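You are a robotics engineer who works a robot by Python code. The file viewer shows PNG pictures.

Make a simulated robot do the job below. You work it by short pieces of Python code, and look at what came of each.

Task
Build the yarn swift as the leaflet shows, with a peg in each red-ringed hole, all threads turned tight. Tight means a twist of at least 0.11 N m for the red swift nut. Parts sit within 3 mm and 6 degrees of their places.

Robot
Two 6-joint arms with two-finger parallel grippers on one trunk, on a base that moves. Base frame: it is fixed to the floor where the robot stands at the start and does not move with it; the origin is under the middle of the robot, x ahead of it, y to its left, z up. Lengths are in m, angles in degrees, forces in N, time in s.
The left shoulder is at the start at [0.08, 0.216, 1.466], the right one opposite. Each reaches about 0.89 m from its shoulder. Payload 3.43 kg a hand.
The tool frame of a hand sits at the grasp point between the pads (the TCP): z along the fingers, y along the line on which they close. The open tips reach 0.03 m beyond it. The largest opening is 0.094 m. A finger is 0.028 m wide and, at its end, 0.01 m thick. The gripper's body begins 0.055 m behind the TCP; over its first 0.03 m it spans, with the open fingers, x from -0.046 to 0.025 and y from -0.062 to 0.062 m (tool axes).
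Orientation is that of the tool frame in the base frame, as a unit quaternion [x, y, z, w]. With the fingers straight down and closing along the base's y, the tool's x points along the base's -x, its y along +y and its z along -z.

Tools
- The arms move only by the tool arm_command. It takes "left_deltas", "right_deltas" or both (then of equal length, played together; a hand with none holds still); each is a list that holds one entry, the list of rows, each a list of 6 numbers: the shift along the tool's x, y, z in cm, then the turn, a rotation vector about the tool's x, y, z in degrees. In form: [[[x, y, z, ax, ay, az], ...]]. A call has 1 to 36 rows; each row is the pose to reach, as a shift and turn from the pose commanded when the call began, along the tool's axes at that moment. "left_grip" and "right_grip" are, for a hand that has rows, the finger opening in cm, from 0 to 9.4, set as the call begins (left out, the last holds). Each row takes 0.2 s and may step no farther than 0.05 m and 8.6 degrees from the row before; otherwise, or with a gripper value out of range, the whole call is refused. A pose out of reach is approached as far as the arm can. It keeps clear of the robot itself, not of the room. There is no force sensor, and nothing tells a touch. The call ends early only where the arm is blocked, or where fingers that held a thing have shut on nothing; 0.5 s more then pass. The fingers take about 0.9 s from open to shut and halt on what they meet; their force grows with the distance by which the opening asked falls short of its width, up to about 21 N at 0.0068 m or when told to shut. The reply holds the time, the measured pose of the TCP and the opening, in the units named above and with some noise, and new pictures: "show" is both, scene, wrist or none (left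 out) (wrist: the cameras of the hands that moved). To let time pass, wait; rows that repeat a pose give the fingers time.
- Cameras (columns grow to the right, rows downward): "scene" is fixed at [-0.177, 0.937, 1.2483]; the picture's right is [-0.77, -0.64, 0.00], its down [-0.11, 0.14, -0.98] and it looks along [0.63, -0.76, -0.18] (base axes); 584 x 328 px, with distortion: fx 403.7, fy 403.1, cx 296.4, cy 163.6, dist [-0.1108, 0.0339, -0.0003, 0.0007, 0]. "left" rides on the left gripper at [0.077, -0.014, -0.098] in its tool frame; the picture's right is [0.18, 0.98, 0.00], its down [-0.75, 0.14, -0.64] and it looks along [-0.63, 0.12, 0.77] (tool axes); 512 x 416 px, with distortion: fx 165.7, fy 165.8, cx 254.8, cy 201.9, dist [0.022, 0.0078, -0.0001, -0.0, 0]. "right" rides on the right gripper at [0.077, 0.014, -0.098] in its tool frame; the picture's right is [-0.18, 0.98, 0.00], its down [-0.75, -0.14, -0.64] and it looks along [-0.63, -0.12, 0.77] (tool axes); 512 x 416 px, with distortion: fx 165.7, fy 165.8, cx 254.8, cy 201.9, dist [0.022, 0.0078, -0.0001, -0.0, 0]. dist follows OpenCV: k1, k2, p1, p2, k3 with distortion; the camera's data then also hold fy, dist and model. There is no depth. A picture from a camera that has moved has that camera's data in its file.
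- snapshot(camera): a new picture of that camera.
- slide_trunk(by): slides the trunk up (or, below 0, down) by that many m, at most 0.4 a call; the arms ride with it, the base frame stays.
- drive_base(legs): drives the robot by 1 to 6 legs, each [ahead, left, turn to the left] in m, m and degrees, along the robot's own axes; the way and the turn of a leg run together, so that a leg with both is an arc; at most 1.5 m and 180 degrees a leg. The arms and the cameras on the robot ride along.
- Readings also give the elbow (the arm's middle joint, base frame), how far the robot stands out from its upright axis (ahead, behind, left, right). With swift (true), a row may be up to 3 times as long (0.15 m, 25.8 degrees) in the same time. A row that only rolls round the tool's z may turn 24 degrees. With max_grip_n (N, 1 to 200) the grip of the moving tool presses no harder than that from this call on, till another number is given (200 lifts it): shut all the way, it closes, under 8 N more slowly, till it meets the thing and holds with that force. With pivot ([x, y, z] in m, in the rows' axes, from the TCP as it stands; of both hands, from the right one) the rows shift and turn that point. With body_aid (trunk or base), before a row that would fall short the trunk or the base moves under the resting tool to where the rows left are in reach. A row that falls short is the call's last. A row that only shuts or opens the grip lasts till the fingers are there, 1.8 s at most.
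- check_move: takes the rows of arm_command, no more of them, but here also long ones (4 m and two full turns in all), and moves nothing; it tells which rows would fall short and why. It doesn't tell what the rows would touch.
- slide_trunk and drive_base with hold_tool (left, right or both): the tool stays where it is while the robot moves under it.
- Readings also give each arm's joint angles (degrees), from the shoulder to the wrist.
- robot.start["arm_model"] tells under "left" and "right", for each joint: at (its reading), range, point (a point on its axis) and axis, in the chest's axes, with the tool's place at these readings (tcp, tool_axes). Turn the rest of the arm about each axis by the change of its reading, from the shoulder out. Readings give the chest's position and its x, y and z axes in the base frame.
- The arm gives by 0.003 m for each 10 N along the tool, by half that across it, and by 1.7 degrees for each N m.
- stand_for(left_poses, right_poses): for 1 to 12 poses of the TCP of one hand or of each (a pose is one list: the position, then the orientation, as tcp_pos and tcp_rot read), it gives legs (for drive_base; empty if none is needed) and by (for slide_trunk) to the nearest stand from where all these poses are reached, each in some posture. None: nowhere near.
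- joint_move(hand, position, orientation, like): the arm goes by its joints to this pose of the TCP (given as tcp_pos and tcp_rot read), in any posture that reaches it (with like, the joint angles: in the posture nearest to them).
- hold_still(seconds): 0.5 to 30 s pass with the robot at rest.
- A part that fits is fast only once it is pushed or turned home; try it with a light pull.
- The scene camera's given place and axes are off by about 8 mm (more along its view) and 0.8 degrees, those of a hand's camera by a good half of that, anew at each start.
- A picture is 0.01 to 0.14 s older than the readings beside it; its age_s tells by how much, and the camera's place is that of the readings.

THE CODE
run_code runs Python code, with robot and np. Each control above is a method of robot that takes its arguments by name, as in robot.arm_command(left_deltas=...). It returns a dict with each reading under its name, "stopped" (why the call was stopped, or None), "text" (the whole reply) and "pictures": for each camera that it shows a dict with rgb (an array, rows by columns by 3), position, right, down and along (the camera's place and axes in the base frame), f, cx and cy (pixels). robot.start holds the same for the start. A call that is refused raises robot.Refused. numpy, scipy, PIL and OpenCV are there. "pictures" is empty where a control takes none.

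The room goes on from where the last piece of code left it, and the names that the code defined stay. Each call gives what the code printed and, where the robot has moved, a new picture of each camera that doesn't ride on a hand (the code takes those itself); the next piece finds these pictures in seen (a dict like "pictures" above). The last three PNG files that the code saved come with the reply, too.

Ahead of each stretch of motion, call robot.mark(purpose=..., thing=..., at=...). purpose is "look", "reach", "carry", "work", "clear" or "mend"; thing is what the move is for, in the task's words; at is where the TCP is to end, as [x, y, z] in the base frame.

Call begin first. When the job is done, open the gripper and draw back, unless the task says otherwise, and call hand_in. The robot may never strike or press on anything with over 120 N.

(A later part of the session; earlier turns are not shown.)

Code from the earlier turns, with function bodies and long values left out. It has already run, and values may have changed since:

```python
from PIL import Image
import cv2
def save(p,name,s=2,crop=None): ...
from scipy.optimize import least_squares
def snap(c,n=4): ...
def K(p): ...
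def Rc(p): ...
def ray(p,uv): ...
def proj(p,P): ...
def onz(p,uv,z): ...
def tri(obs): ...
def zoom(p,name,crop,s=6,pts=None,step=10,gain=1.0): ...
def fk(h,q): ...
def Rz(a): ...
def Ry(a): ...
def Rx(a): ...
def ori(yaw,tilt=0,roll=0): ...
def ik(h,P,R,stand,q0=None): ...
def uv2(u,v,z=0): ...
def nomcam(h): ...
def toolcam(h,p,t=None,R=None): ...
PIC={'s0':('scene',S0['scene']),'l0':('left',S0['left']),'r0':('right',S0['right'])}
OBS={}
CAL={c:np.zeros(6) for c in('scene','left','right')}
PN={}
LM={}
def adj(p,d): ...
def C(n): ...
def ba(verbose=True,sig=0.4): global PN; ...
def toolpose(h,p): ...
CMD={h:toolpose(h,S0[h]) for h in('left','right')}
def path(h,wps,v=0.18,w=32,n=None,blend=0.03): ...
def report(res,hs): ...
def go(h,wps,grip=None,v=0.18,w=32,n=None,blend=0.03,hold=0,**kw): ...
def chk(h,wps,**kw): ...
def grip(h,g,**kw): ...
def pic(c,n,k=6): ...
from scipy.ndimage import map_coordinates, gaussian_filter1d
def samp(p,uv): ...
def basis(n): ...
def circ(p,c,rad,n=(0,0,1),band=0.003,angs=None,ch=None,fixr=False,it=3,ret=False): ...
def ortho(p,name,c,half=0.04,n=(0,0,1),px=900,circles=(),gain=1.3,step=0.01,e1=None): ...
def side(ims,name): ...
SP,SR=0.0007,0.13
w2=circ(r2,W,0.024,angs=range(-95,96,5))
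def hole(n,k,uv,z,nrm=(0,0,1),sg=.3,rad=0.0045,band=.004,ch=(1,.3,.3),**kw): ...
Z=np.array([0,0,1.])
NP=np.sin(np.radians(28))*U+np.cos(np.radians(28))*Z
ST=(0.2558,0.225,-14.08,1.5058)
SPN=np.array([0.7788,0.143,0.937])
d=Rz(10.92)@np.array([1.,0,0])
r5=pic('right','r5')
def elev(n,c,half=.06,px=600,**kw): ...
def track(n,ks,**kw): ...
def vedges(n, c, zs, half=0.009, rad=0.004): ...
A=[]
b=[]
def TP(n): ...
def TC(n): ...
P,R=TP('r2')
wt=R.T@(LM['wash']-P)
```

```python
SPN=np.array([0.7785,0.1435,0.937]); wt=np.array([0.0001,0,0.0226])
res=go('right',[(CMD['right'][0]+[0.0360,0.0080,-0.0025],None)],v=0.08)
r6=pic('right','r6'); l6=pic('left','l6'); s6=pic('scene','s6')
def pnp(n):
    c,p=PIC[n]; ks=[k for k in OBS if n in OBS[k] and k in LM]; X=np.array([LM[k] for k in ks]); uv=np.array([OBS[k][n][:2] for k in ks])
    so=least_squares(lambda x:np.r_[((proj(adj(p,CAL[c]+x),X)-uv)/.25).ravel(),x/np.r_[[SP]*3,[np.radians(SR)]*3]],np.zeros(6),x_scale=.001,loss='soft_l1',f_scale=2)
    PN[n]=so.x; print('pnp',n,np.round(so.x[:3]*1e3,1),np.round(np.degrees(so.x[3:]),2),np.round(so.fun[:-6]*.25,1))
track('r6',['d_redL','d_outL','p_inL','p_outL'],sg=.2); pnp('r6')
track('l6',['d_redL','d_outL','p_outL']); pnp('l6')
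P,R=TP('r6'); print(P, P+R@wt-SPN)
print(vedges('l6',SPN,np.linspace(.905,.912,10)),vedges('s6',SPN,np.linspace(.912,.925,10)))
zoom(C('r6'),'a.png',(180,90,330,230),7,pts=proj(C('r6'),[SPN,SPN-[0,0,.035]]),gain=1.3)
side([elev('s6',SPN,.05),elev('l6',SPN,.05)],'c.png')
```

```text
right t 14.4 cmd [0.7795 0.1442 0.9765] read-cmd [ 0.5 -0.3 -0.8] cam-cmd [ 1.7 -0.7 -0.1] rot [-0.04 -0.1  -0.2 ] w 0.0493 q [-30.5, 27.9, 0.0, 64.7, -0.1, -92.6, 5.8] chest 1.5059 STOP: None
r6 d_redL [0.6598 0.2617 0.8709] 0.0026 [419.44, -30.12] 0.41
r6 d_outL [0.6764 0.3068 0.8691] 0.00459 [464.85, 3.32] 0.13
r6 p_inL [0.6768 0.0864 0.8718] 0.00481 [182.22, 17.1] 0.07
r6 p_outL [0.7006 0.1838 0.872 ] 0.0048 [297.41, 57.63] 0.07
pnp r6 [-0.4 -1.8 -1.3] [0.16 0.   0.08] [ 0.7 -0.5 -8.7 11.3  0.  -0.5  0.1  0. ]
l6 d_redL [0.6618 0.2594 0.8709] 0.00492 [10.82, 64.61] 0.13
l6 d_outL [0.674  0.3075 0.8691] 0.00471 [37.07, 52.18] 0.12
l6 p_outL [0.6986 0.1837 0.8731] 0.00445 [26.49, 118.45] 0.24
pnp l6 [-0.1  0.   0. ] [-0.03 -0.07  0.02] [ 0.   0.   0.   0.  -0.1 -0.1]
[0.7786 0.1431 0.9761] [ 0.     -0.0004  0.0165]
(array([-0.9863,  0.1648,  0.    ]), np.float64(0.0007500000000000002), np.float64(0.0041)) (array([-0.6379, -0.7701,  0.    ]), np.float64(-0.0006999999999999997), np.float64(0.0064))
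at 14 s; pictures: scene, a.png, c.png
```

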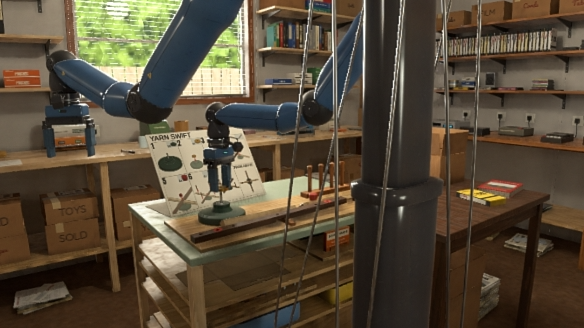

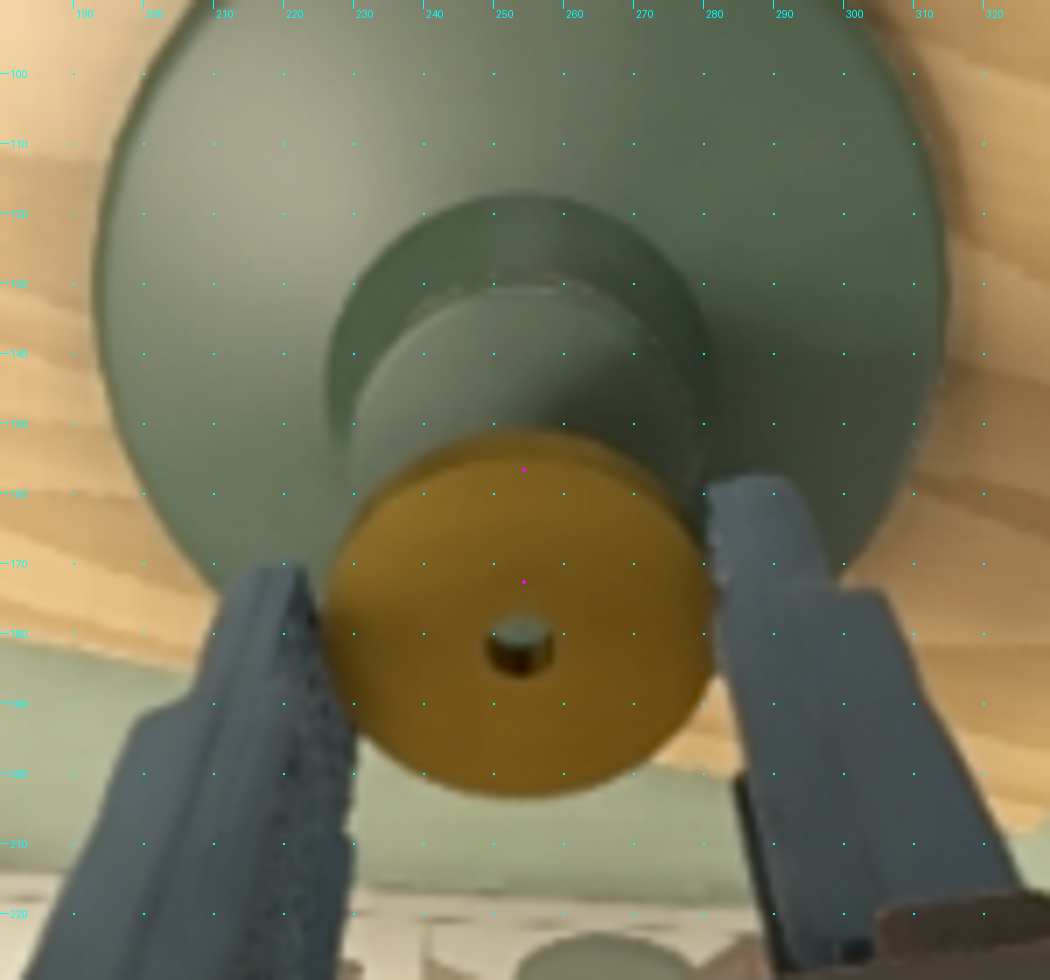

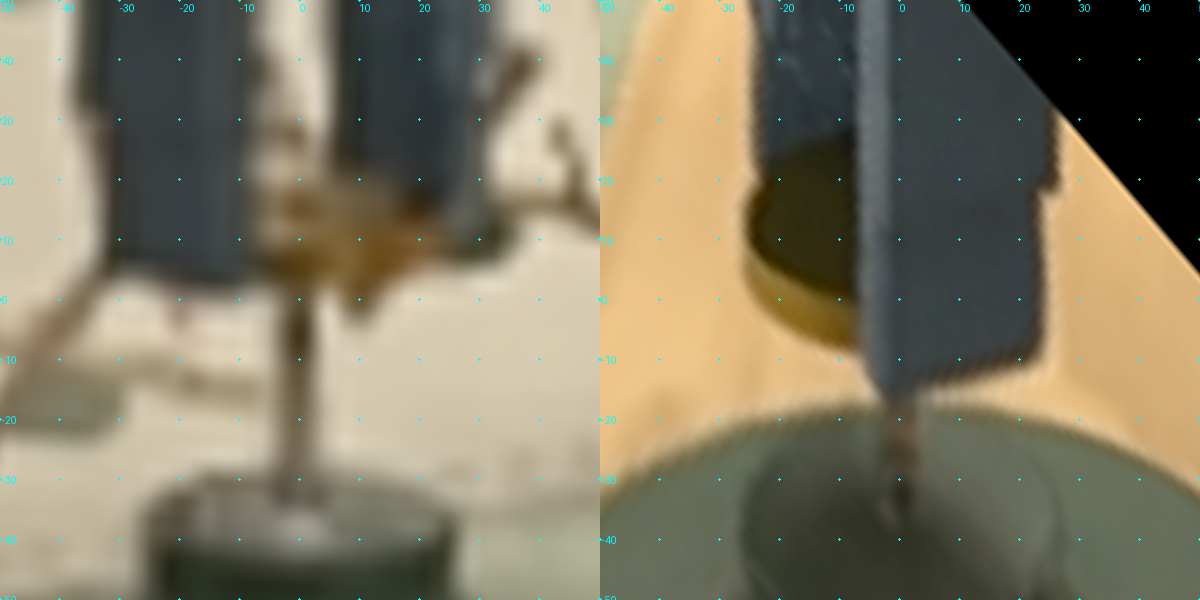

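```python
del OBS['d_redL']['r6'],OBS['d_outL']['r6']
def track(n,ks,**kw):
    for k in ks:
        P=LM[k]; uv=proj(C(n),P)[0]
        if 9<uv[0]<502 and 9<uv[1]<406: hole(n,k,uv,P[2],NP if k.startswith('p_') else (0,0,1),**kw)
o=circ(C('r6'),LM['base_c'],0.074,angs=list(range(55,150,3))+list(range(235,325,3)),band=.003); print(o); OBS['base_c']['r6']=o[2]+(.3,)
hole('r6','p_redL',proj(C('r6'),LM['p_redL'])[0],.8734,NP,rad=.012,ch=(0,1,0),sg=.2)
pnp('r6'); P,R=TP('r6'); e=P+R@wt-SPN; print(e)
assert np.linalg.norm(e[:2])<0.0012
res=go('right',[(CMD['right'][0]+[-e[0]-0.0003,-e[1],-0.002],None),(CMD['right'][0]+[-e[0]-0.0003,-e[1],-0.012],None)],v=0.02)
r7=pic('right','r7'); l7=pic('left','l7'); s7=pic('scene','s7')
zoom(C('r7'),'a.png',(180,90,330,230),7,gain=1.3)
side([elev('s7',SPN,.05),elev('l7',SPN,.05)],'c.png')
```

```text
(array([0.7784, 0.1431, 0.8702]), np.float64(0.07411), (np.float64(253.98), np.float64(145.55)), 0.18)
r6 p_redL [0.6861 0.135  0.8733] 0.01205 [243.37, 39.59] 0.12
pnp r6 [-0.1 -1.6 -1.2] [ 0.25 -0.09  0.07] [ 0.  -0.1 -0.   0.1  0.  -0.1 -0.  -0.1]
[ 0.     -0.0003  0.0164]
right t 15.9 cmd [0.7791 0.1445 0.9645] read-cmd [-0.5 -2.  -0.6] cam-cmd [ 1.   0.  -0.7] rot [-0.02 -0.02 -0.2 ] w 0.0493 q [-30.6, 28.1, 0.0, 62.3, -0.1, -90.3, 5.8] chest 1.5059 STOP: None
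at 16 s; pictures: scene, a.png, c.png
```

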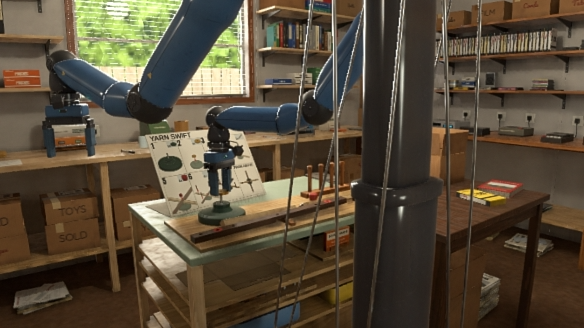

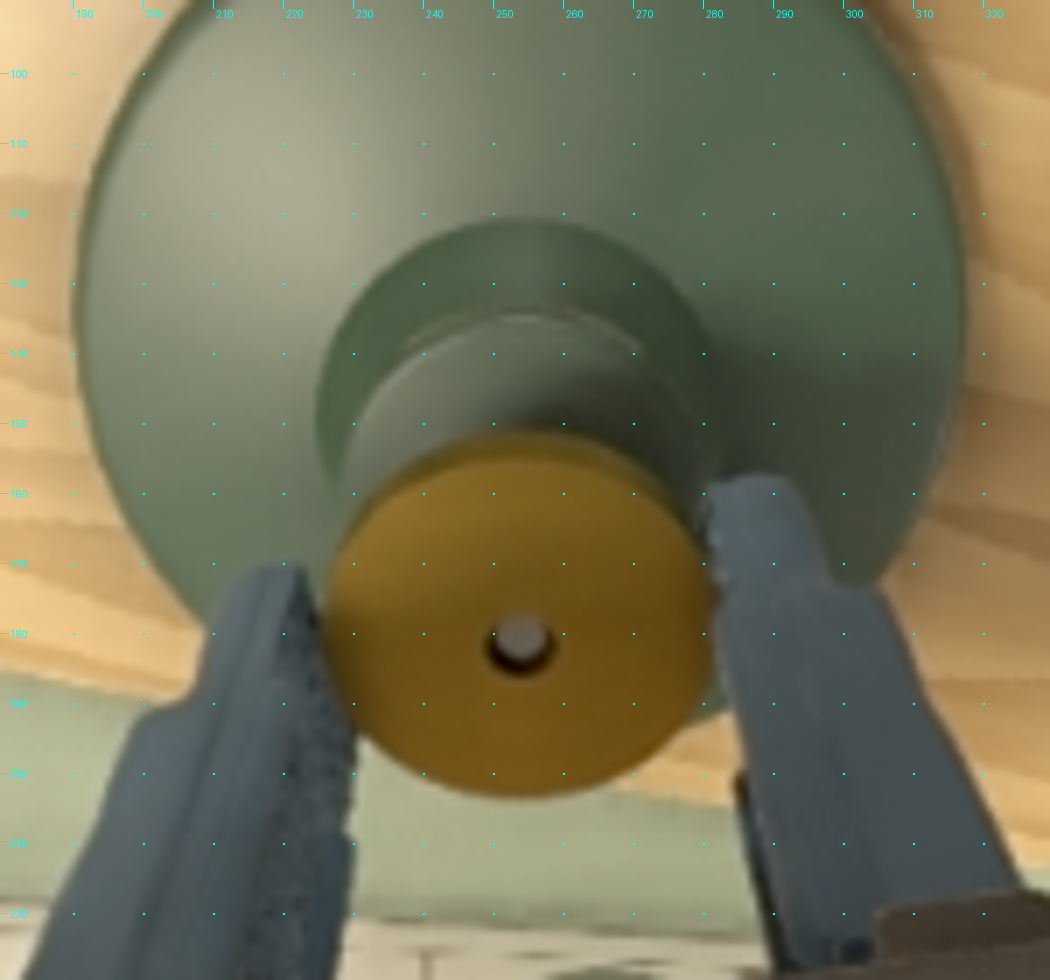

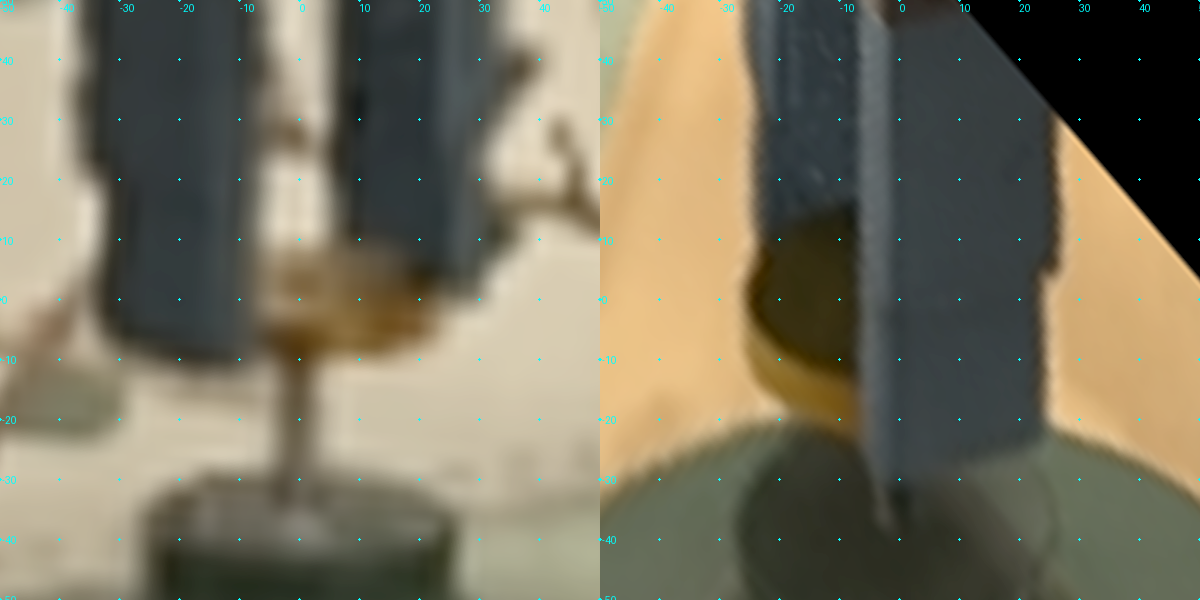

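```python
robot.mark(purpose='work',thing='yellow washer',at=[0.779,0.144,0.934])
c=CMD['right'][0].copy(); c[2]=0.930
res=go('right',[(c,None)],v=0.04)
r8=pic('right','r8'); l8=pic('left','l8'); s8=pic('scene','s8')
print(circ(TC('r8'),wt,.024,angs=list(range(130,231,4))+list(range(-50,51,4)),band=.002))
zoom(C('r8'),'a.png',(160,60,350,240),5.5,gain=1.3)
side([elev('s8',SPN-[0,0,.02],.05),elev('l8',SPN-[0,0,.02],.05)],'c.png')
```

```text
right t 17.6 cmd [0.7791 0.1445 0.93  ] read-cmd [ 0.5 -2.1  4.4] cam-cmd [-0.3 -1.5  4. ] rot [-0.06 -0.1  -0.19] w 0.0494 q [-30.5, 29.4, 0.0, 54.5, 0.0, -83.9, 5.6] chest 1.5063 STOP: None
(array([-0.0004, -0.    ,  0.0226]), np.float64(0.02464), (np.float64(253.95), np.float64(182.69)), 0.1)
at 18 s; pictures: scene, a.png, c.png
```

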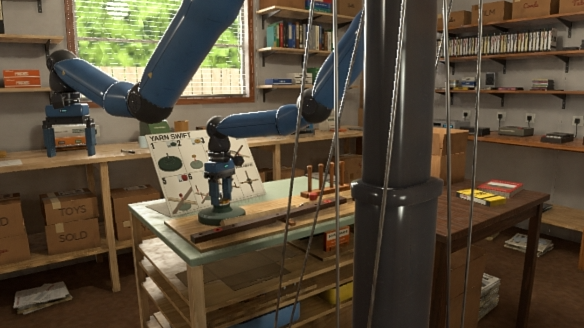

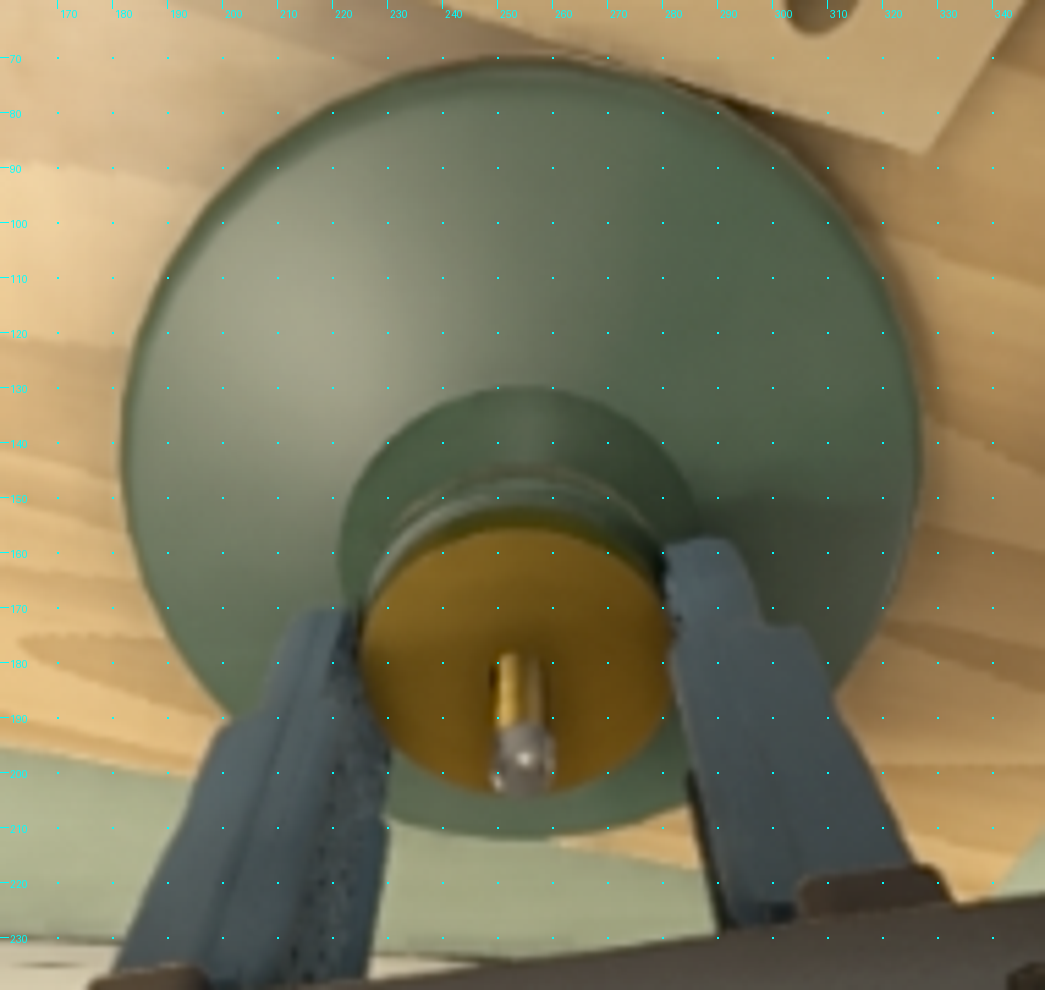

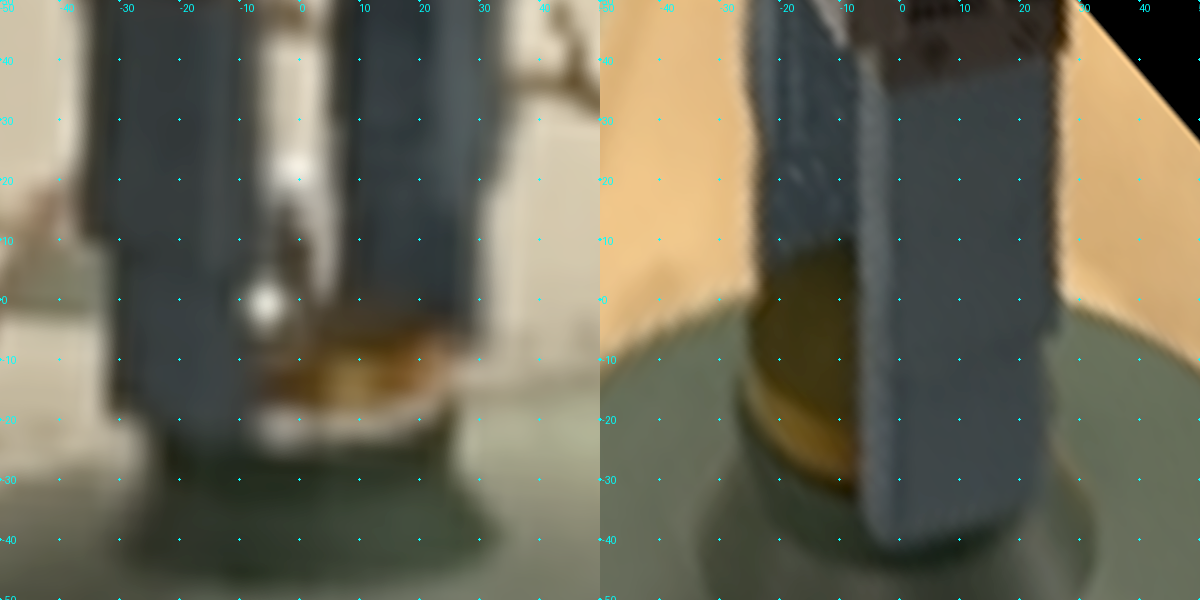

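```python
def basefit(n,angs=list(range(65,150,3))+list(range(235,315,3))):
    return circ(C(n),LM['base_c'],0.074,angs=angs,band=.003)
def locate(n,ks,base=True):
    track(n,ks,sg=.2)
    if base:
        o=basefit(n); print(o); OBS['base_c'][n]=o[2]+(.3,)
    pnp(n); print(n,'TCP',TP(n)[0])
locate('r8',['p_inL','p_outL'])
c=CMD['right'][0].copy(); c[2]=0.9372
res=go('right',[(c,None)],v=0.03)
r9=pic('right','r9'); l9=pic('left','l9'); s9=pic('scene','s9')
locate('r9',['p_inL','p_outL'])
print(circ(TC('r9'),wt,.024,angs=list(range(130,231,4))+list(range(-50,51,4)),band=.002))
def crop(n,box,s=8,gain=1.3):
    a=(255*(PIC[n][1]['rgb']/255.)**(1/gain)).astype(np.uint8); im=Image.fromarray(a).crop(box); return im.resize((int(im.width*s),int(im.height*s)),Image.BICUBIC)
side([crop(n,(215,120,295,220)) for n in('r8','r9')],'a.png')
side([elev('s9',SPN-[0,0,.02],.05),elev('l9',SPN-[0,0,.02],.05)],'c.png')
```

```text
r8 p_outL [0.699  0.1835 0.8728] 0.00487 [309.35, 57.95] 0.06
(array([0.7793, 0.1432, 0.8702]), np.float64(0.0738), (np.float64(254.25), np.float64(161.15)), 0.14)
pnp r8 [-0.  -0.6 -0.6] [ 0.08 -0.01  0.01] [ 0.1 -0.  -0.1 -0. ]
r8 TCP [0.7778 0.1429 0.934 ]
right t 18.6 cmd [0.7791 0.1445 0.9372] read-cmd [-0.2 -0.3 -1.2] cam-cmd [ 1.2 -0.2  0.1] rot [-0.03 -0.05 -0.21] w 0.0494 q [-30.5, 29.0, 0.0, 55.8, -0.1, -84.7, 5.8] chest 1.5054 STOP: None
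r9 p_outL [0.7001 0.1849 0.8724] 0.00488 [308.25, 57.34] 0.04
(array([0.7809, 0.1444, 0.8702]), np.float64(0.07419), (np.float64(254.06), np.float64(159.9)), 0.1)
pnp r9 [-0.9 -1.7 -0.7] [ 0.15 -0.08 -0.03] [ 0.  -0.  -0.1 -0.1]
r9 TCP [0.7783 0.1432 0.9365]
(array([-0.0004, -0.0001,  0.0226]), np.float64(0.02463), (np.float64(253.89), np.float64(182.67)), 0.1)
at 19 s; pictures: scene, a.png, c.png
```

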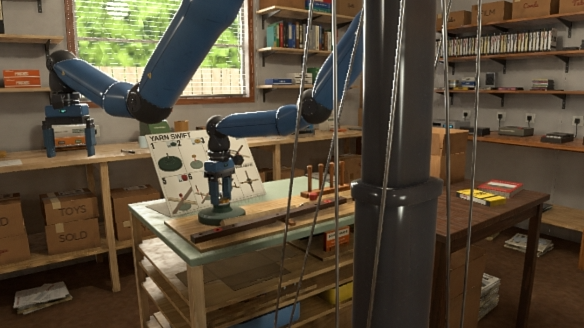

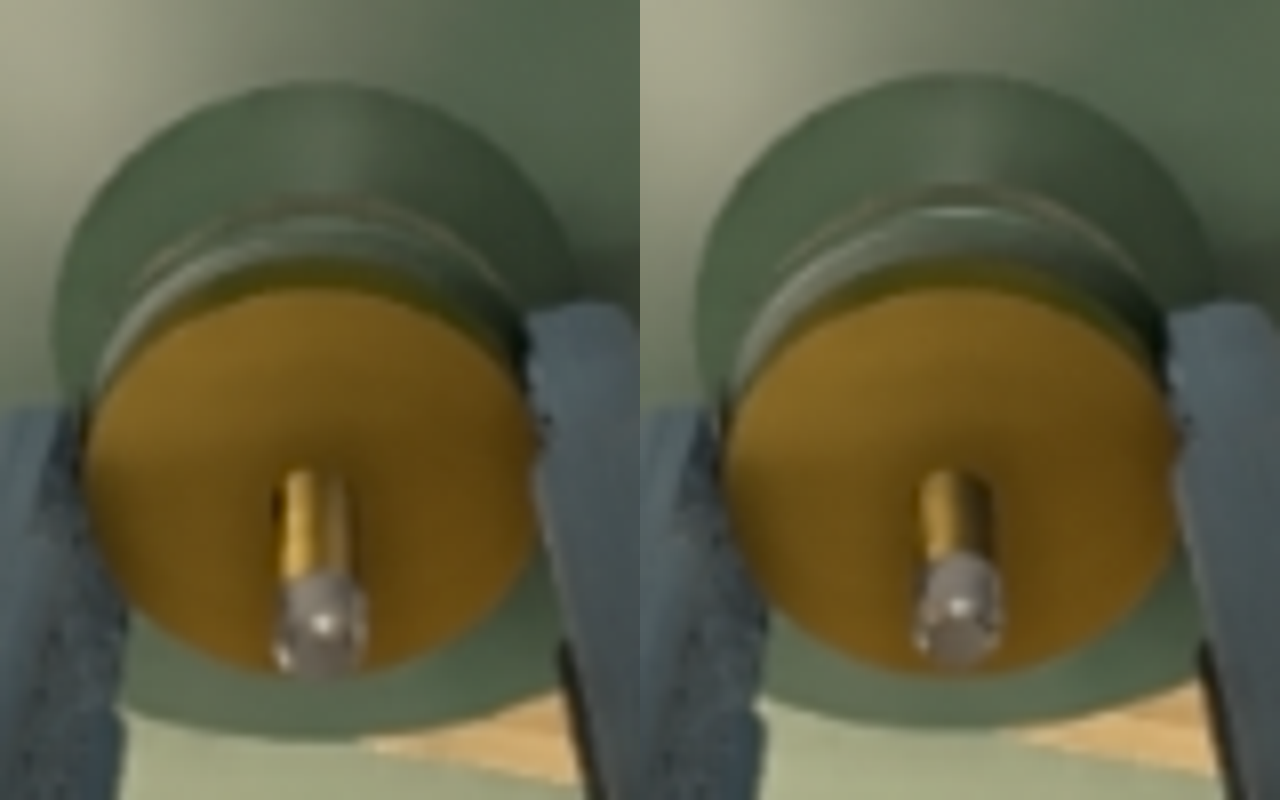

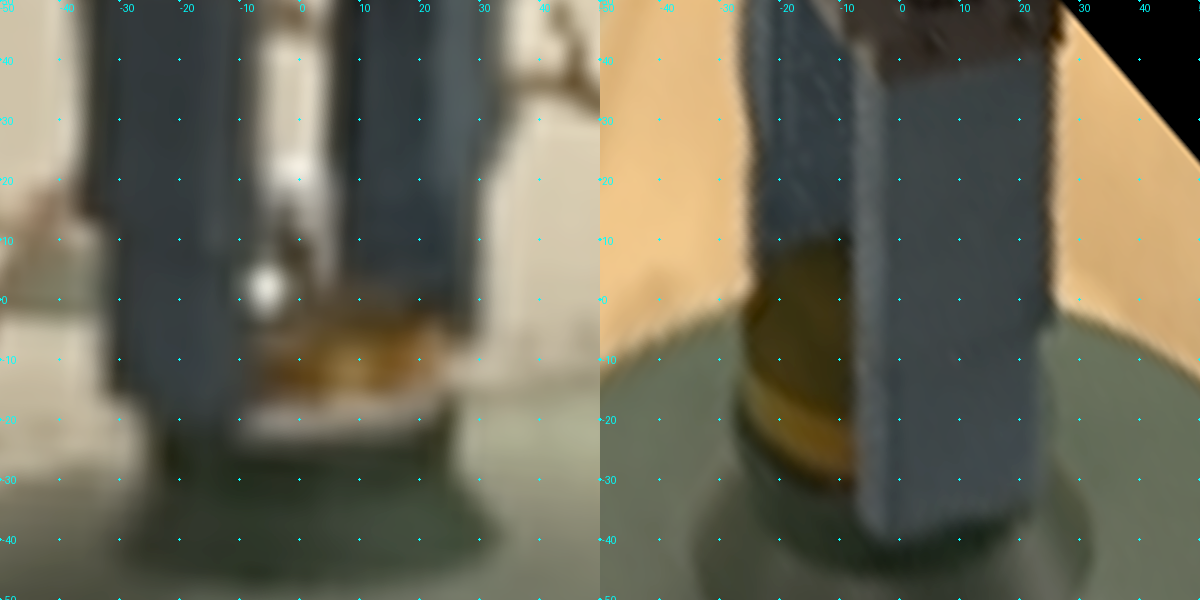

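```python
res=grip('right',5.7)
r10=pic('right','r10'); l10=pic('left','l10'); s10=pic('scene','s10')
wa=list(range(130,231,4))+list(range(-50,51,4))
def wz(n):
    o=circ(TC(n),wt+[0,0,.002],.0246,angs=range(100,261,3),band=.003,fixr=False); oo,d=ray(TC(n),o[2]); X=oo+d*(-0.0001-oo[0])/d[0]; print(n,o,'tool z if on axis',X)
for n in('r7','r8','r9','r10'): wz(n)
locate('r10',['p_outL'])
side([crop(n,(215,120,295,220)) for n in('r8','r10')],'a.png')
side([elev(n,SPN-[0,0,.025],.04,px=450) for n in('s8','s10','l10')],'c.png')
```

```text
right t 19.3 cmd [0.7791 0.1445 0.9372] read-cmd [ 0.1 -1.1 -1.9] cam-cmd [-0.5 -1.9  1. ] rot [-0.01 -0.03 -0.28] w 0.0572 q [-30.5, 29.0, 0.0, 55.9, -0.1, -84.8, 5.7] chest 1.5055 STOP: None
r7 (array([-0.0011, -0.0003,  0.0246]), np.float64(0.02495), (np.float64(253.79), np.float64(182.11)), 0.13) tool z if on axis [-0.0001 -0.0001  0.0231]
r8 (array([-0.0015, -0.0003,  0.0246]), np.float64(0.02522), (np.float64(253.89), np.float64(182.52)), 0.16) tool z if on axis [-0.0001 -0.      0.0224]
r9 (array([-0.0013, -0.0003,  0.0246]), np.float64(0.02539), (np.float64(253.86), np.float64(182.3)), 0.13) tool z if on axis [-0.0001 -0.0001  0.0228]
r10 (array([0.0014, 0.0009, 0.0246]), np.float64(0.0244), (np.float64(254.62), np.float64(179.51)), 0.06) tool z if on axis [-0.0001  0.0006  0.0271]
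r10 p_outL [0.6984 0.1838 0.8731] 0.00486 [308.79, 57.47] 0.06
(array([0.7795, 0.1432, 0.8702]), np.float64(0.07451), (np.float64(254.58), np.float64(159.86)), 0.11)
pnp r10 [-0.1 -0.9  0.4] [ 0.07 -0.02  0.01] [-0.   0.1  0.  -0.2]
r10 TCP [0.7781 0.1424 0.9373]
at 19 s; pictures: scene, a.png, c.png
```

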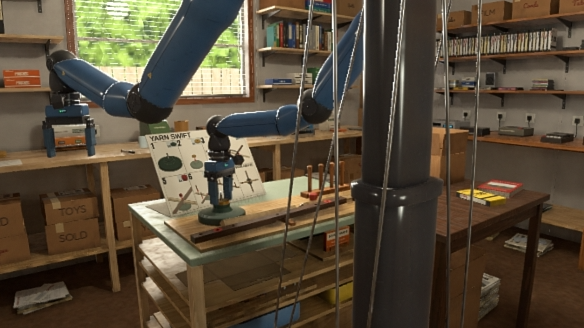

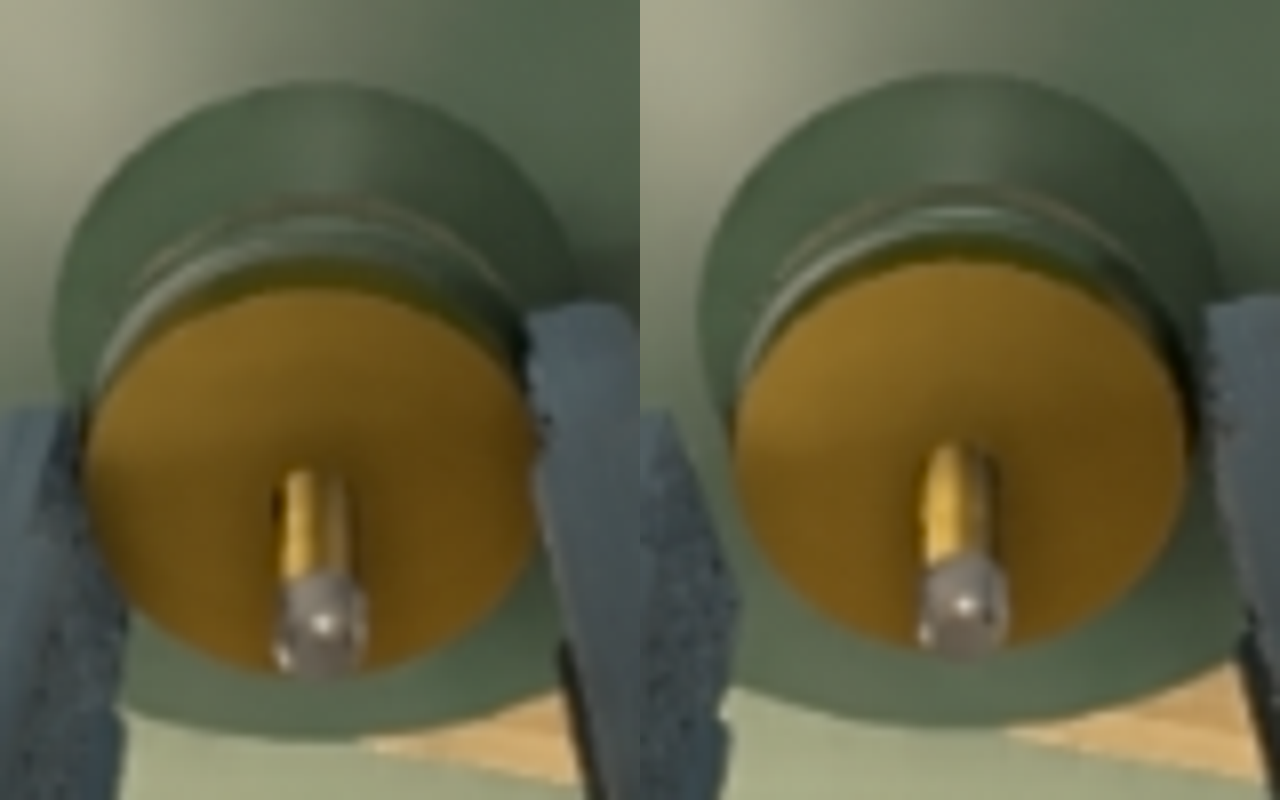

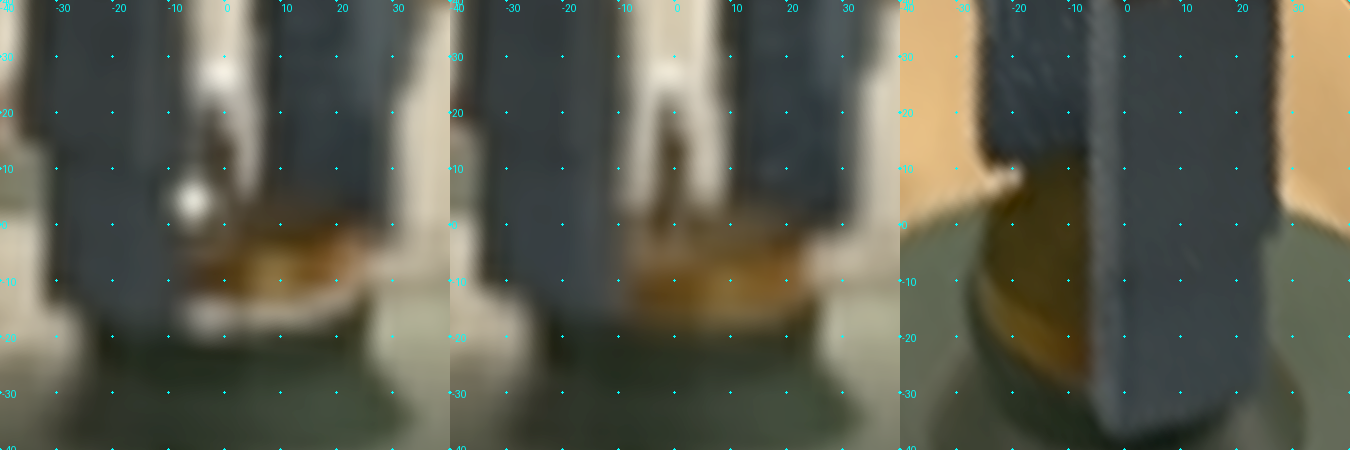

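```python
res=grip('right',0)
r11=pic('right','r11'); wz('r11')
c=CMD['right'][0].copy(); c[2]-=0.007
res=go('right',[(c,None)],v=0.02)
r12=pic('right','r12'); l12=pic('left','l12'); s12=pic('scene','s12'); wz('r12'); locate('r12',['p_outL'])
c=c+[0,0,0.009]
res=go('right',[(c,None)],v=0.03)
r13=pic('right','r13'); l13=pic('left','l13'); s13=pic('scene','s13'); wz('r13'); locate('r13',['p_outL'])
side([crop(n,(215,120,295,220),5.5) for n in('r11','r12','r13')],'a.png')
side([elev(n,SPN-[0,0,.025],.04,px=450) for n in('s10','s12','s13')],'c.png')
```

```text
right t 20.3 cmd [0.7791 0.1445 0.9372] read-cmd [ 0.1 -0.8 -2.2] cam-cmd [-0.6 -1.4 -0.4] rot [ 0.03 -0.06 -0.26] w 0.0492 q [-30.4, 28.9, 0.0, 56.0, 0.0, -84.7, 5.6] chest 1.5055 STOP: None
r11 (array([0.0015, 0.0002, 0.0246]), np.float64(0.02463), (np.float64(253.74), np.float64(179.6)), 0.1) tool z if on axis [-0.0001 -0.0002  0.0272]
right t 21.5 cmd [0.7791 0.1445 0.9302] read-cmd [-0.1 -1.   4.9] cam-cmd [-0.3 -1.4  6.1] rot [ 0.11 -0.34 -0.42] w 0.0496 q [-30.4, 29.2, 0.0, 55.1, 0.0, -84.0, 5.8] chest 1.5056 STOP: None
r12 (array([0.0008, 0.    , 0.0246]), np.float64(0.02481), (np.float64(253.72), np.float64(180.23)), 0.16) tool z if on axis [-0.0001 -0.0002  0.0261]
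r12 p_outL [0.6987 0.1839 0.873 ] 0.00483 [308.64, 56.7] 0.06
(array([0.7794, 0.1434, 0.8702]), np.float64(0.0742), (np.float64(254.21), np.float64(160.02)), 0.11)
pnp r12 [-0.3 -0.7 -0.2] [ 0.07 -0.03 -0.01] [ 0.   0.  -0.  -0.1]
r12 TCP [0.778  0.1427 0.9358]
right t 22.7 cmd [0.7791 0.1445 0.9392] read-cmd [-0.6 -0.8 -1.4] cam-cmd [-0.6 -0.5 -1.9] rot [ 0.06 -0.17 -0.28] w 0.0493 q [-30.5, 28.6, 0.0, 56.8, 0.0, -85.1, 5.7] chest 1.5075 STOP: None
r13 (array([ 0.0005, -0.    ,  0.0246]), np.float64(0.02461), (np.float64(253.74), np.float64(180.56)), 0.12) tool z if on axis [-0.0001 -0.0002  0.0256]
r13 p_outL [0.6988 0.1839 0.8729] 0.00481 [307.07, 58.05] 0.01
(array([0.7786, 0.1438, 0.8702]), np.float64(0.07344), (np.float64(253.73), np.float64(159.32)), 0.13)
pnp r13 [-0.4 -0.1 -1.1] [ 0.04 -0.04 -0.02] [ 0.  -0.1 -0.1  0.1]
r13 TCP [0.7777 0.1434 0.938 ]
at 23 s; pictures: scene, a.png, c.png
```

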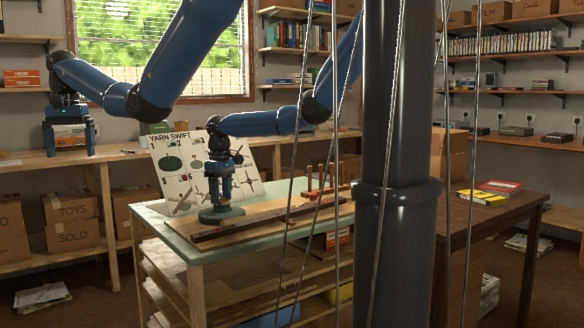

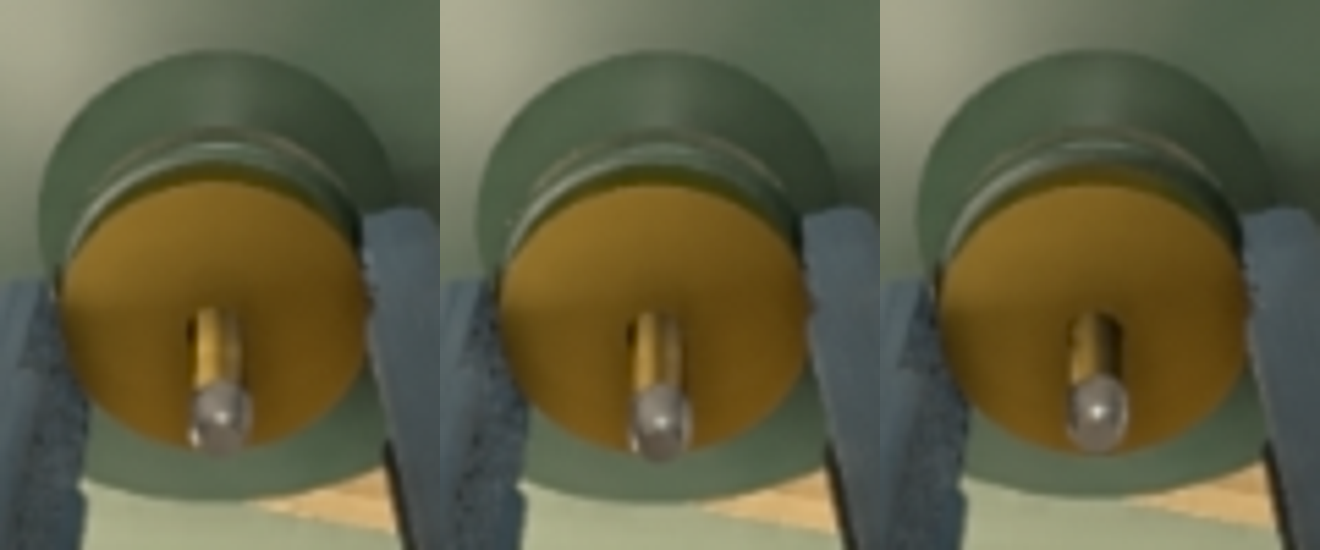

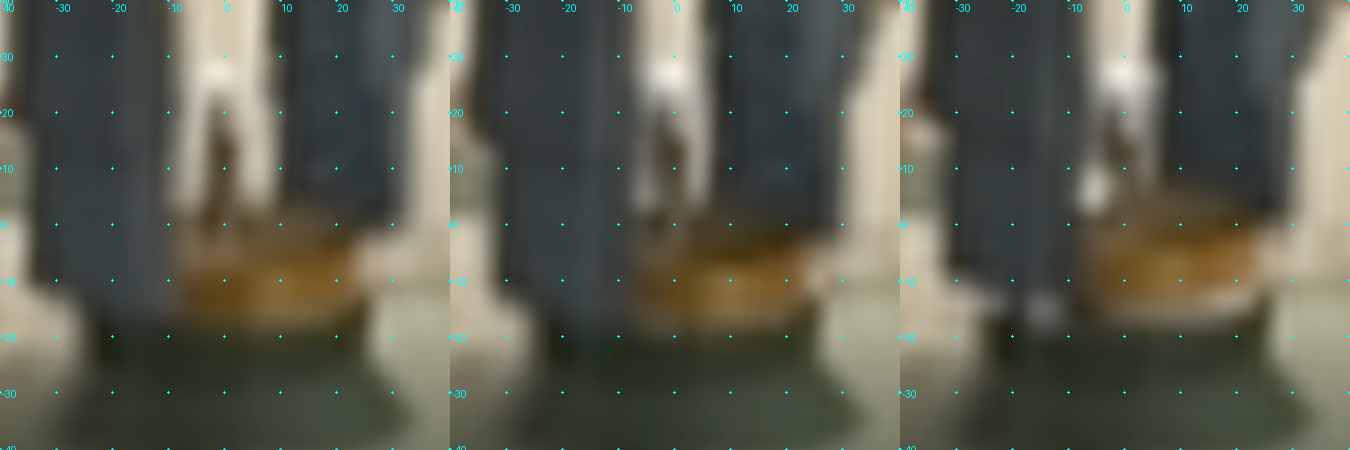

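```python
ax=LM['p_outL']-LM['p_inL']; pr=onz(C('r4'),OBS['p_outR']['r4'][:2],0.8734); print(pr,np.linalg.norm(LM['p_outL']-pr),np.linalg.norm(LM['d_outL']-LM['d_outR']))
PA=(LM['p_outL']-pr)/np.linalg.norm(LM['p_outL']-pr); PC=(LM['p_outL']+pr)/2; PU=np.cross(PA,Z); print(PC,PA,np.degrees(np.arctan2(PA[1],PA[0])),'notch floor rel',(LM['p_c']-PC)@np.array([PU,PA,Z]).T)
from scipy.signal import find_peaks
def prof(n,c,a,u,srange,half=.04):
    p=C(n); xs=np.linspace(-half,half,801); g=0;m=0
    o=(p['position']-c)@np.array([u,Z]).T; e=np.array([o[1],-o[0]])/np.linalg.norm(o); E=e[0]*u+e[1]*Z
    for s_ in np.linspace(*srange,25): m=m+samp(p,proj(p,c+s_*a+xs[:,None]*E))/25
    g=np.linalg.norm(gaussian_filter1d(m,5,axis=0,order=1),axis=1); pk,_=find_peaks(g,height=.12,prominence=.08)
    print(n,np.round(o,4),[(round(float(xs[i]*1e3),1),round(float(g[i]),1)) for i in pk]); return o,e
PR={}
for n,sr in (('r4',(-.13,-.04)),('r5',(.06,.12)),('r6',(.26,.275)),('r10',(.26,.275)),('l0',(-.10,-.04)),('l4',(.26,.275)),('r0',(.04,.10)),('r1',(.04,.09)),('l1',(-.12,-.04))):
    PR[n]=prof(n,PC,PA,PU,sr)
# board height by stereo on the grain
def ncc(n1,n2,c,half):
    out=[]
    for z in np.arange(.842,.858,.001):
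        a=[np.array(ortho(C(n),None,(c[0],c[1],z),half=half,px=120,gain=1,step=1).convert('L'),float)[14:,14:] for n in(n1,n2)]
        for x in a: x[42:50,42:50]=np.median(x[38:54,38:54])
        a=[cv2.GaussianBlur(x,(0,0),1.5)-cv2.GaussianBlur(x,(0,0),8) for x in a]; out.append((round(np.corrcoef(a[0].ravel(),a[1].ravel())[0,1],2),round(z,3)))
    print(n1,n2,sorted(out)[::-1][:3])
ncc('r4','r6',(.73,-.03),.035);ncc('l0','r10',(.73,-.03),.035);ncc('r4','r5',(.73,-.03),.035);ncc('r4','l0',(.73,-.03),.035)
side([ortho(C(n),None,PC+.25*PA,half=.045,px=450,n=NP,e1=PA,circles=[.0047]) for n in('r10','l0','l4')],'a.png')
side([ortho(C(n),None,PC,half=.07,px=680,e1=PA) for n in('r4','l0')],'b.png')
```

```text
[ 0.5784 -0.3012  0.8734] 0.4991331355068242 0.4991576544584761
[ 0.6382 -0.0589  0.8734] [ 0.2394  0.9709 -0.0001] 76.15011612283676 notch floor rel [-0.0049  0.     -0.0082]
r4 [-0.042   0.2101] [(-37.0, 0.2), (-26.5, 0.7), (-22.8, 1.6), (-19.2, 0.5), (-11.6, 11.4), (-0.5, 0.2), (4.8, 1.3), (7.7, 0.5), (10.5, 6.7), (16.8, 0.5), (21.6, 0.4), (28.8, 0.4), (37.1, 0.4)]
r5 [-0.0222  0.2027] [(-37.4, 0.1), (-33.3, 0.2), (-22.8, 0.9), (-21.1, 0.8), (-15.9, 1.8), (-12.5, 6.7), (-8.4, 0.4), (0.7, 1.4), (3.6, 0.2), (11.0, 3.6), (14.7, 0.5), (20.3, 1.0), (28.6, 0.3), (31.4, 0.1), (37.1, 0.2)]
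r6 [0.0116 0.2013] [(-34.0, 1.8), (-32.1, 1.3), (-28.6, 0.7), (-22.3, 0.9), (-20.6, 1.4), (-15.4, 1.2), (-13.6, 6.3), (-8.4, 0.4), (12.7, 4.5), (18.3, 0.9), (21.3, 1.2)]
r10 [0.0111 0.1625] [(-37.8, 0.4), (-27.2, 0.6), (-21.9, 0.7), (-20.3, 1.4), (-15.5, 1.3), (-13.8, 6.3), (-9.2, 0.3), (-0.2, 0.2), (7.2, 0.2), (12.7, 4.4), (18.5, 1.1), (21.2, 1.2), (24.7, 0.7)]
l0 [-0.1403  0.2999] [(-35.3, 0.6), (-30.0, 2.6), (-23.7, 4.1), (-17.9, 0.5), (-9.0, 8.6), (-1.0, 0.2), (3.2, 1.1), (7.5, 3.8), (10.5, 0.4), (14.4, 0.3), (26.6, 0.4), (32.8, 0.6), (38.5, 0.6)]
l4 [0.0554 0.3397] [(-38.9, 0.7), (-33.6, 2.9), (-31.3, 0.5), (-28.8, 0.6), (-19.4, 1.0), (-15.8, 1.3), (-13.8, 2.5), (-7.6, 0.2), (-3.8, 0.4), (-1.9, 0.3), (-0.1, 0.2), (1.9, 0.2), (5.7, 0.2), (9.1, 0.3), (13.7, 8.1), (16.2, 0.6), (18.7, 1.0), (21.4, 0.6), (24.5, 1.0), (28.0, 0.8), (30.8, 0.6), (33.6, 0.5), (36.3, 0.4)]
r0 [-0.2519  0.2249] [(-39.1, 0.2), (-32.2, 0.4), (-24.9, 2.7), (-21.2, 3.7), (-9.4, 0.6), (-3.3, 4.5), (2.9, 2.6), (18.4, 0.7), (27.4, 1.0)]
r1 [-0.1573  0.1396] [(-35.3, 0.9), (-25.0, 5.2), (-21.6, 3.4), (-9.0, 0.6), (-3.1, 4.6), (2.9, 2.7), (6.8, 2.1), (13.1, 1.0), (16.6, 1.2), (29.6, 0.6)]
l1 [-0.2706  0.3012] [(-37.8, 0.5), (-27.0, 2.6), (-22.8, 3.4), (-5.1, 5.0), (3.4, 3.1), (16.2, 0.6), (21.7, 0.8), (29.6, 1.5), (39.0, 0.5)]
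r4 r6 [(np.float64(0.92), np.float64(0.851)), (np.float64(0.9), np.float64(0.852)), (np.float64(0.9), np.float64(0.85))]
l0 r10 [(np.float64(0.3), np.float64(0.846)), (np.float64(0.27), np.float64(0.847)), (np.float64(0.27), np.float64(0.845))]
r4 r5 [(np.float64(0.92), np.float64(0.85)), (np.float64(0.91), np.float64(0.851)), (np.float64(0.89), np.float64(0.849))]
r4 l0 [(np.float64(0.36), np.float64(0.85)), (np.float64(0.35), np.float64(0.852)), (np.float64(0.35), np.float64(0.851))]
at 23 s; pictures: a.png, b.png
```

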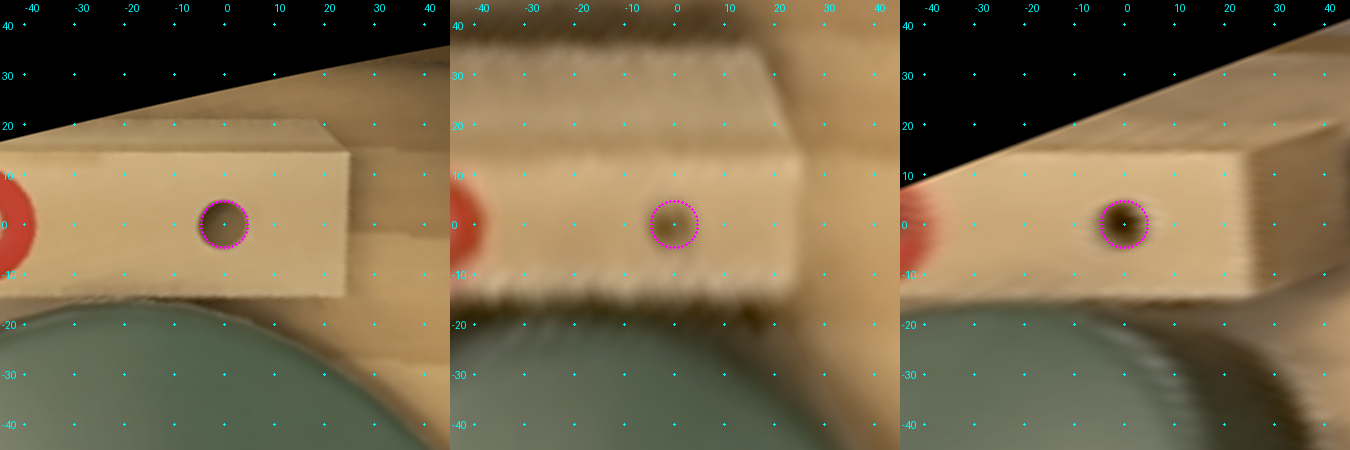

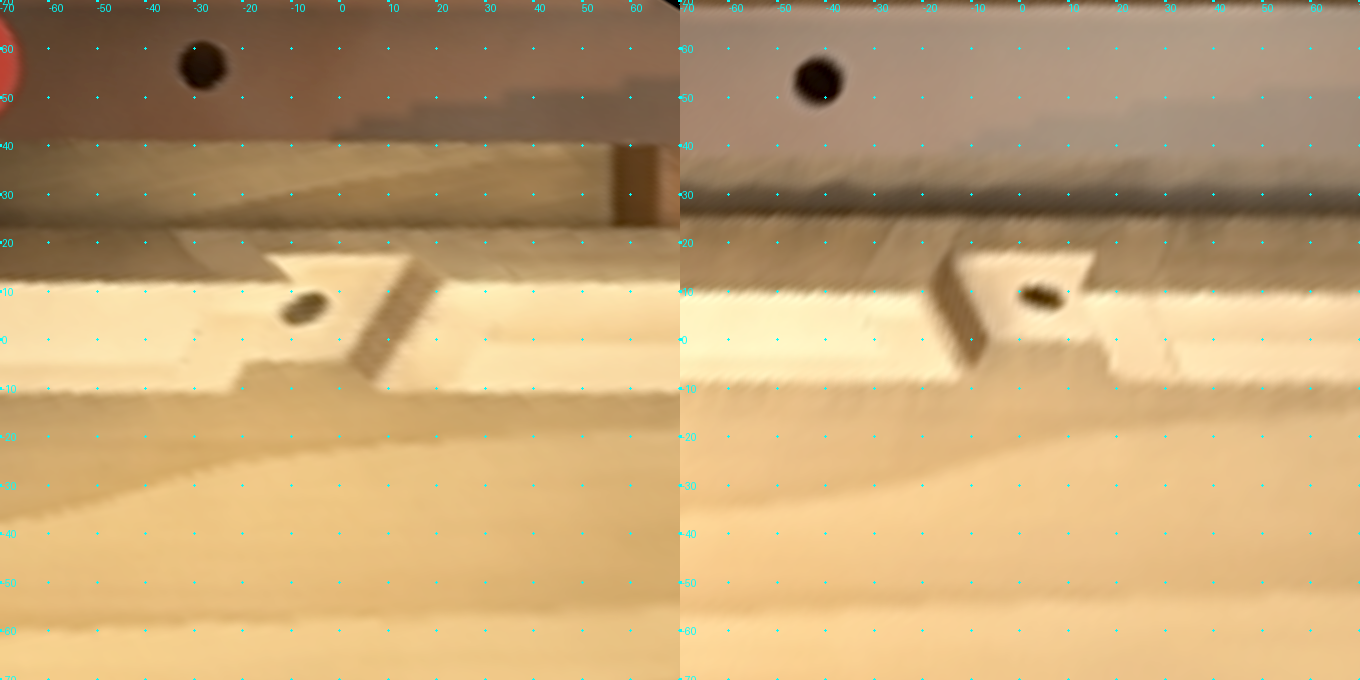

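```python
ED={'r4':(-22.8,-11.6,10.5),'r5':(-22.3,-12.5,11.0),'r6':(-20.6,-13.6,12.7),'r10':(-20.3,-13.8,12.7),'l0':(-23.7,-9.0,7.5),'l4':(-19.4,-13.8,13.7),'r0':(-21.2,-3.3,2.9),'r1':(-21.6,-3.1,2.9),'l1':(-22.8,-5.1,3.4)}
def f(x):
    ro,w_,h_=x[:3]; res=[]
    a=np.array([np.cos(ro),-np.sin(ro)]); nn=np.array([np.sin(ro),np.cos(ro)])
    for i,(n,obs) in enumerate(ED.items()):
        o,e=PR[n]
        for pt,ob in zip((-a*w_/2-nn*h_,-a*w_/2,a*w_/2),obs):
            d=pt+x[3:5]-o; t=-(o@o)/(d@o); res.append((o+t*d)@e*1e3-ob+x[5+i])
        res.append(x[5+i])
    return res
so=least_squares(f,[.5,.03,.02,0,0]+[0]*9); print(np.degrees(so.x[0]),so.x[1:5],np.round(so.fun,1))
RO=np.degrees(so.x[0]); NP=np.sin(so.x[0])*PU+np.cos(so.x[0])*Z
print('dark centre rel',(LM['d_inR']-PC)@np.array([PU,PA,Z]).T)
for yaw,sg in((76.15,1),(76.15-180,-1)):
    R=ori(yaw,0,sg*RO); print(R[:,2],-NP)
    G=PC+sg*0.03*PA+NP*0.019
    for P,R_ in((G+NP*.04,R),(G,R),(G+[0,0,.03],R),(G+[0,0,.08],ori(yaw))): print(P,*ik('right',P,R_,ST))
    for dy in(-44,46): print(dy,*ik('right',SPN+[0,0,.03],ori(yaw+dy),ST))
```

```text
30.622299103655013 [ 0.0296  0.018  -0.0001 -0.0003] [ 0.1 -0.  -0.1  0.   0.1 -0.1  0.1 -0.1  0.1 -0.  -0.1  0.   0.1 -0.  -0.1 -0.  -0.  -0.   0.2 -0.2 -0.1 -0.  -0.   0.2 -0.1  0.2 -0.2  0.2 -0.1  0.1 -0.3
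  0.3  0.1 -0.1  0.3 -0.3]
dark centre rel [-0.0559 -0.0352  0.0089]
[-0.4946  0.1219 -0.8605] [-0.4946  0.1219 -0.8605]
[ 0.6745 -0.037   0.9242] [  -7.   26.    0.   53.    4. -109.  -83.] 0.0 [ 0.47 -0.03  1.2 ]
[ 0.6547 -0.0321  0.8897] [  -8.   25.    0.   49.    4. -104.  -83.] 0.0 [ 0.46 -0.02  1.19]
[ 0.6547 -0.0321  0.9197] [  -8.   22.    0.   58.    4. -111.  -82.] 0.0 [ 0.45 -0.02  1.18]
[ 0.6547 -0.0321  0.9697] [ -10.    3.    0.   99.    0. -102.  -81.] 0.0 [ 0.34 -0.01  1.15]
-44 [-31.  28.   0.  64.   0. -91. -16.] 0.0 [0.47 0.05 1.2 ]
46 [ -31.   28.    0.   64.    0.  -91. -106.] 0.0 [0.47 0.05 1.2 ]
[-0.4946  0.1219 -0.8605] [-0.4946  0.1219 -0.8605]
[ 0.6602 -0.0953  0.9242] [  -0.   25.    0.   54.    0. -110.   90.] 0.0 [ 0.46 -0.05  1.19]
[ 0.6404 -0.0904  0.8897] [  -0.   24.    0.   50.    0. -105.   90.] 0.0 [ 0.45 -0.05  1.19]
[ 0.6404 -0.0904  0.9197] [  -0.   21.    0.   60.    0. -112.   90.] 0.0 [ 0.44 -0.04  1.18]
[ 0.6404 -0.0904  0.9697] [  -1.    2.    0.  100.    0. -102.   90.] 0.0 [ 0.33 -0.02  1.15]
-44 [-31.  28.   0.  64.   0. -91. 164.] 0.0 [0.47 0.05 1.2 ]
46 [-31.  28.   0.  64.   0. -91.  74.] 0.0 [0.47 0.05 1.2 ]
at 23 s; pictures: none, as the robot has not moved
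```

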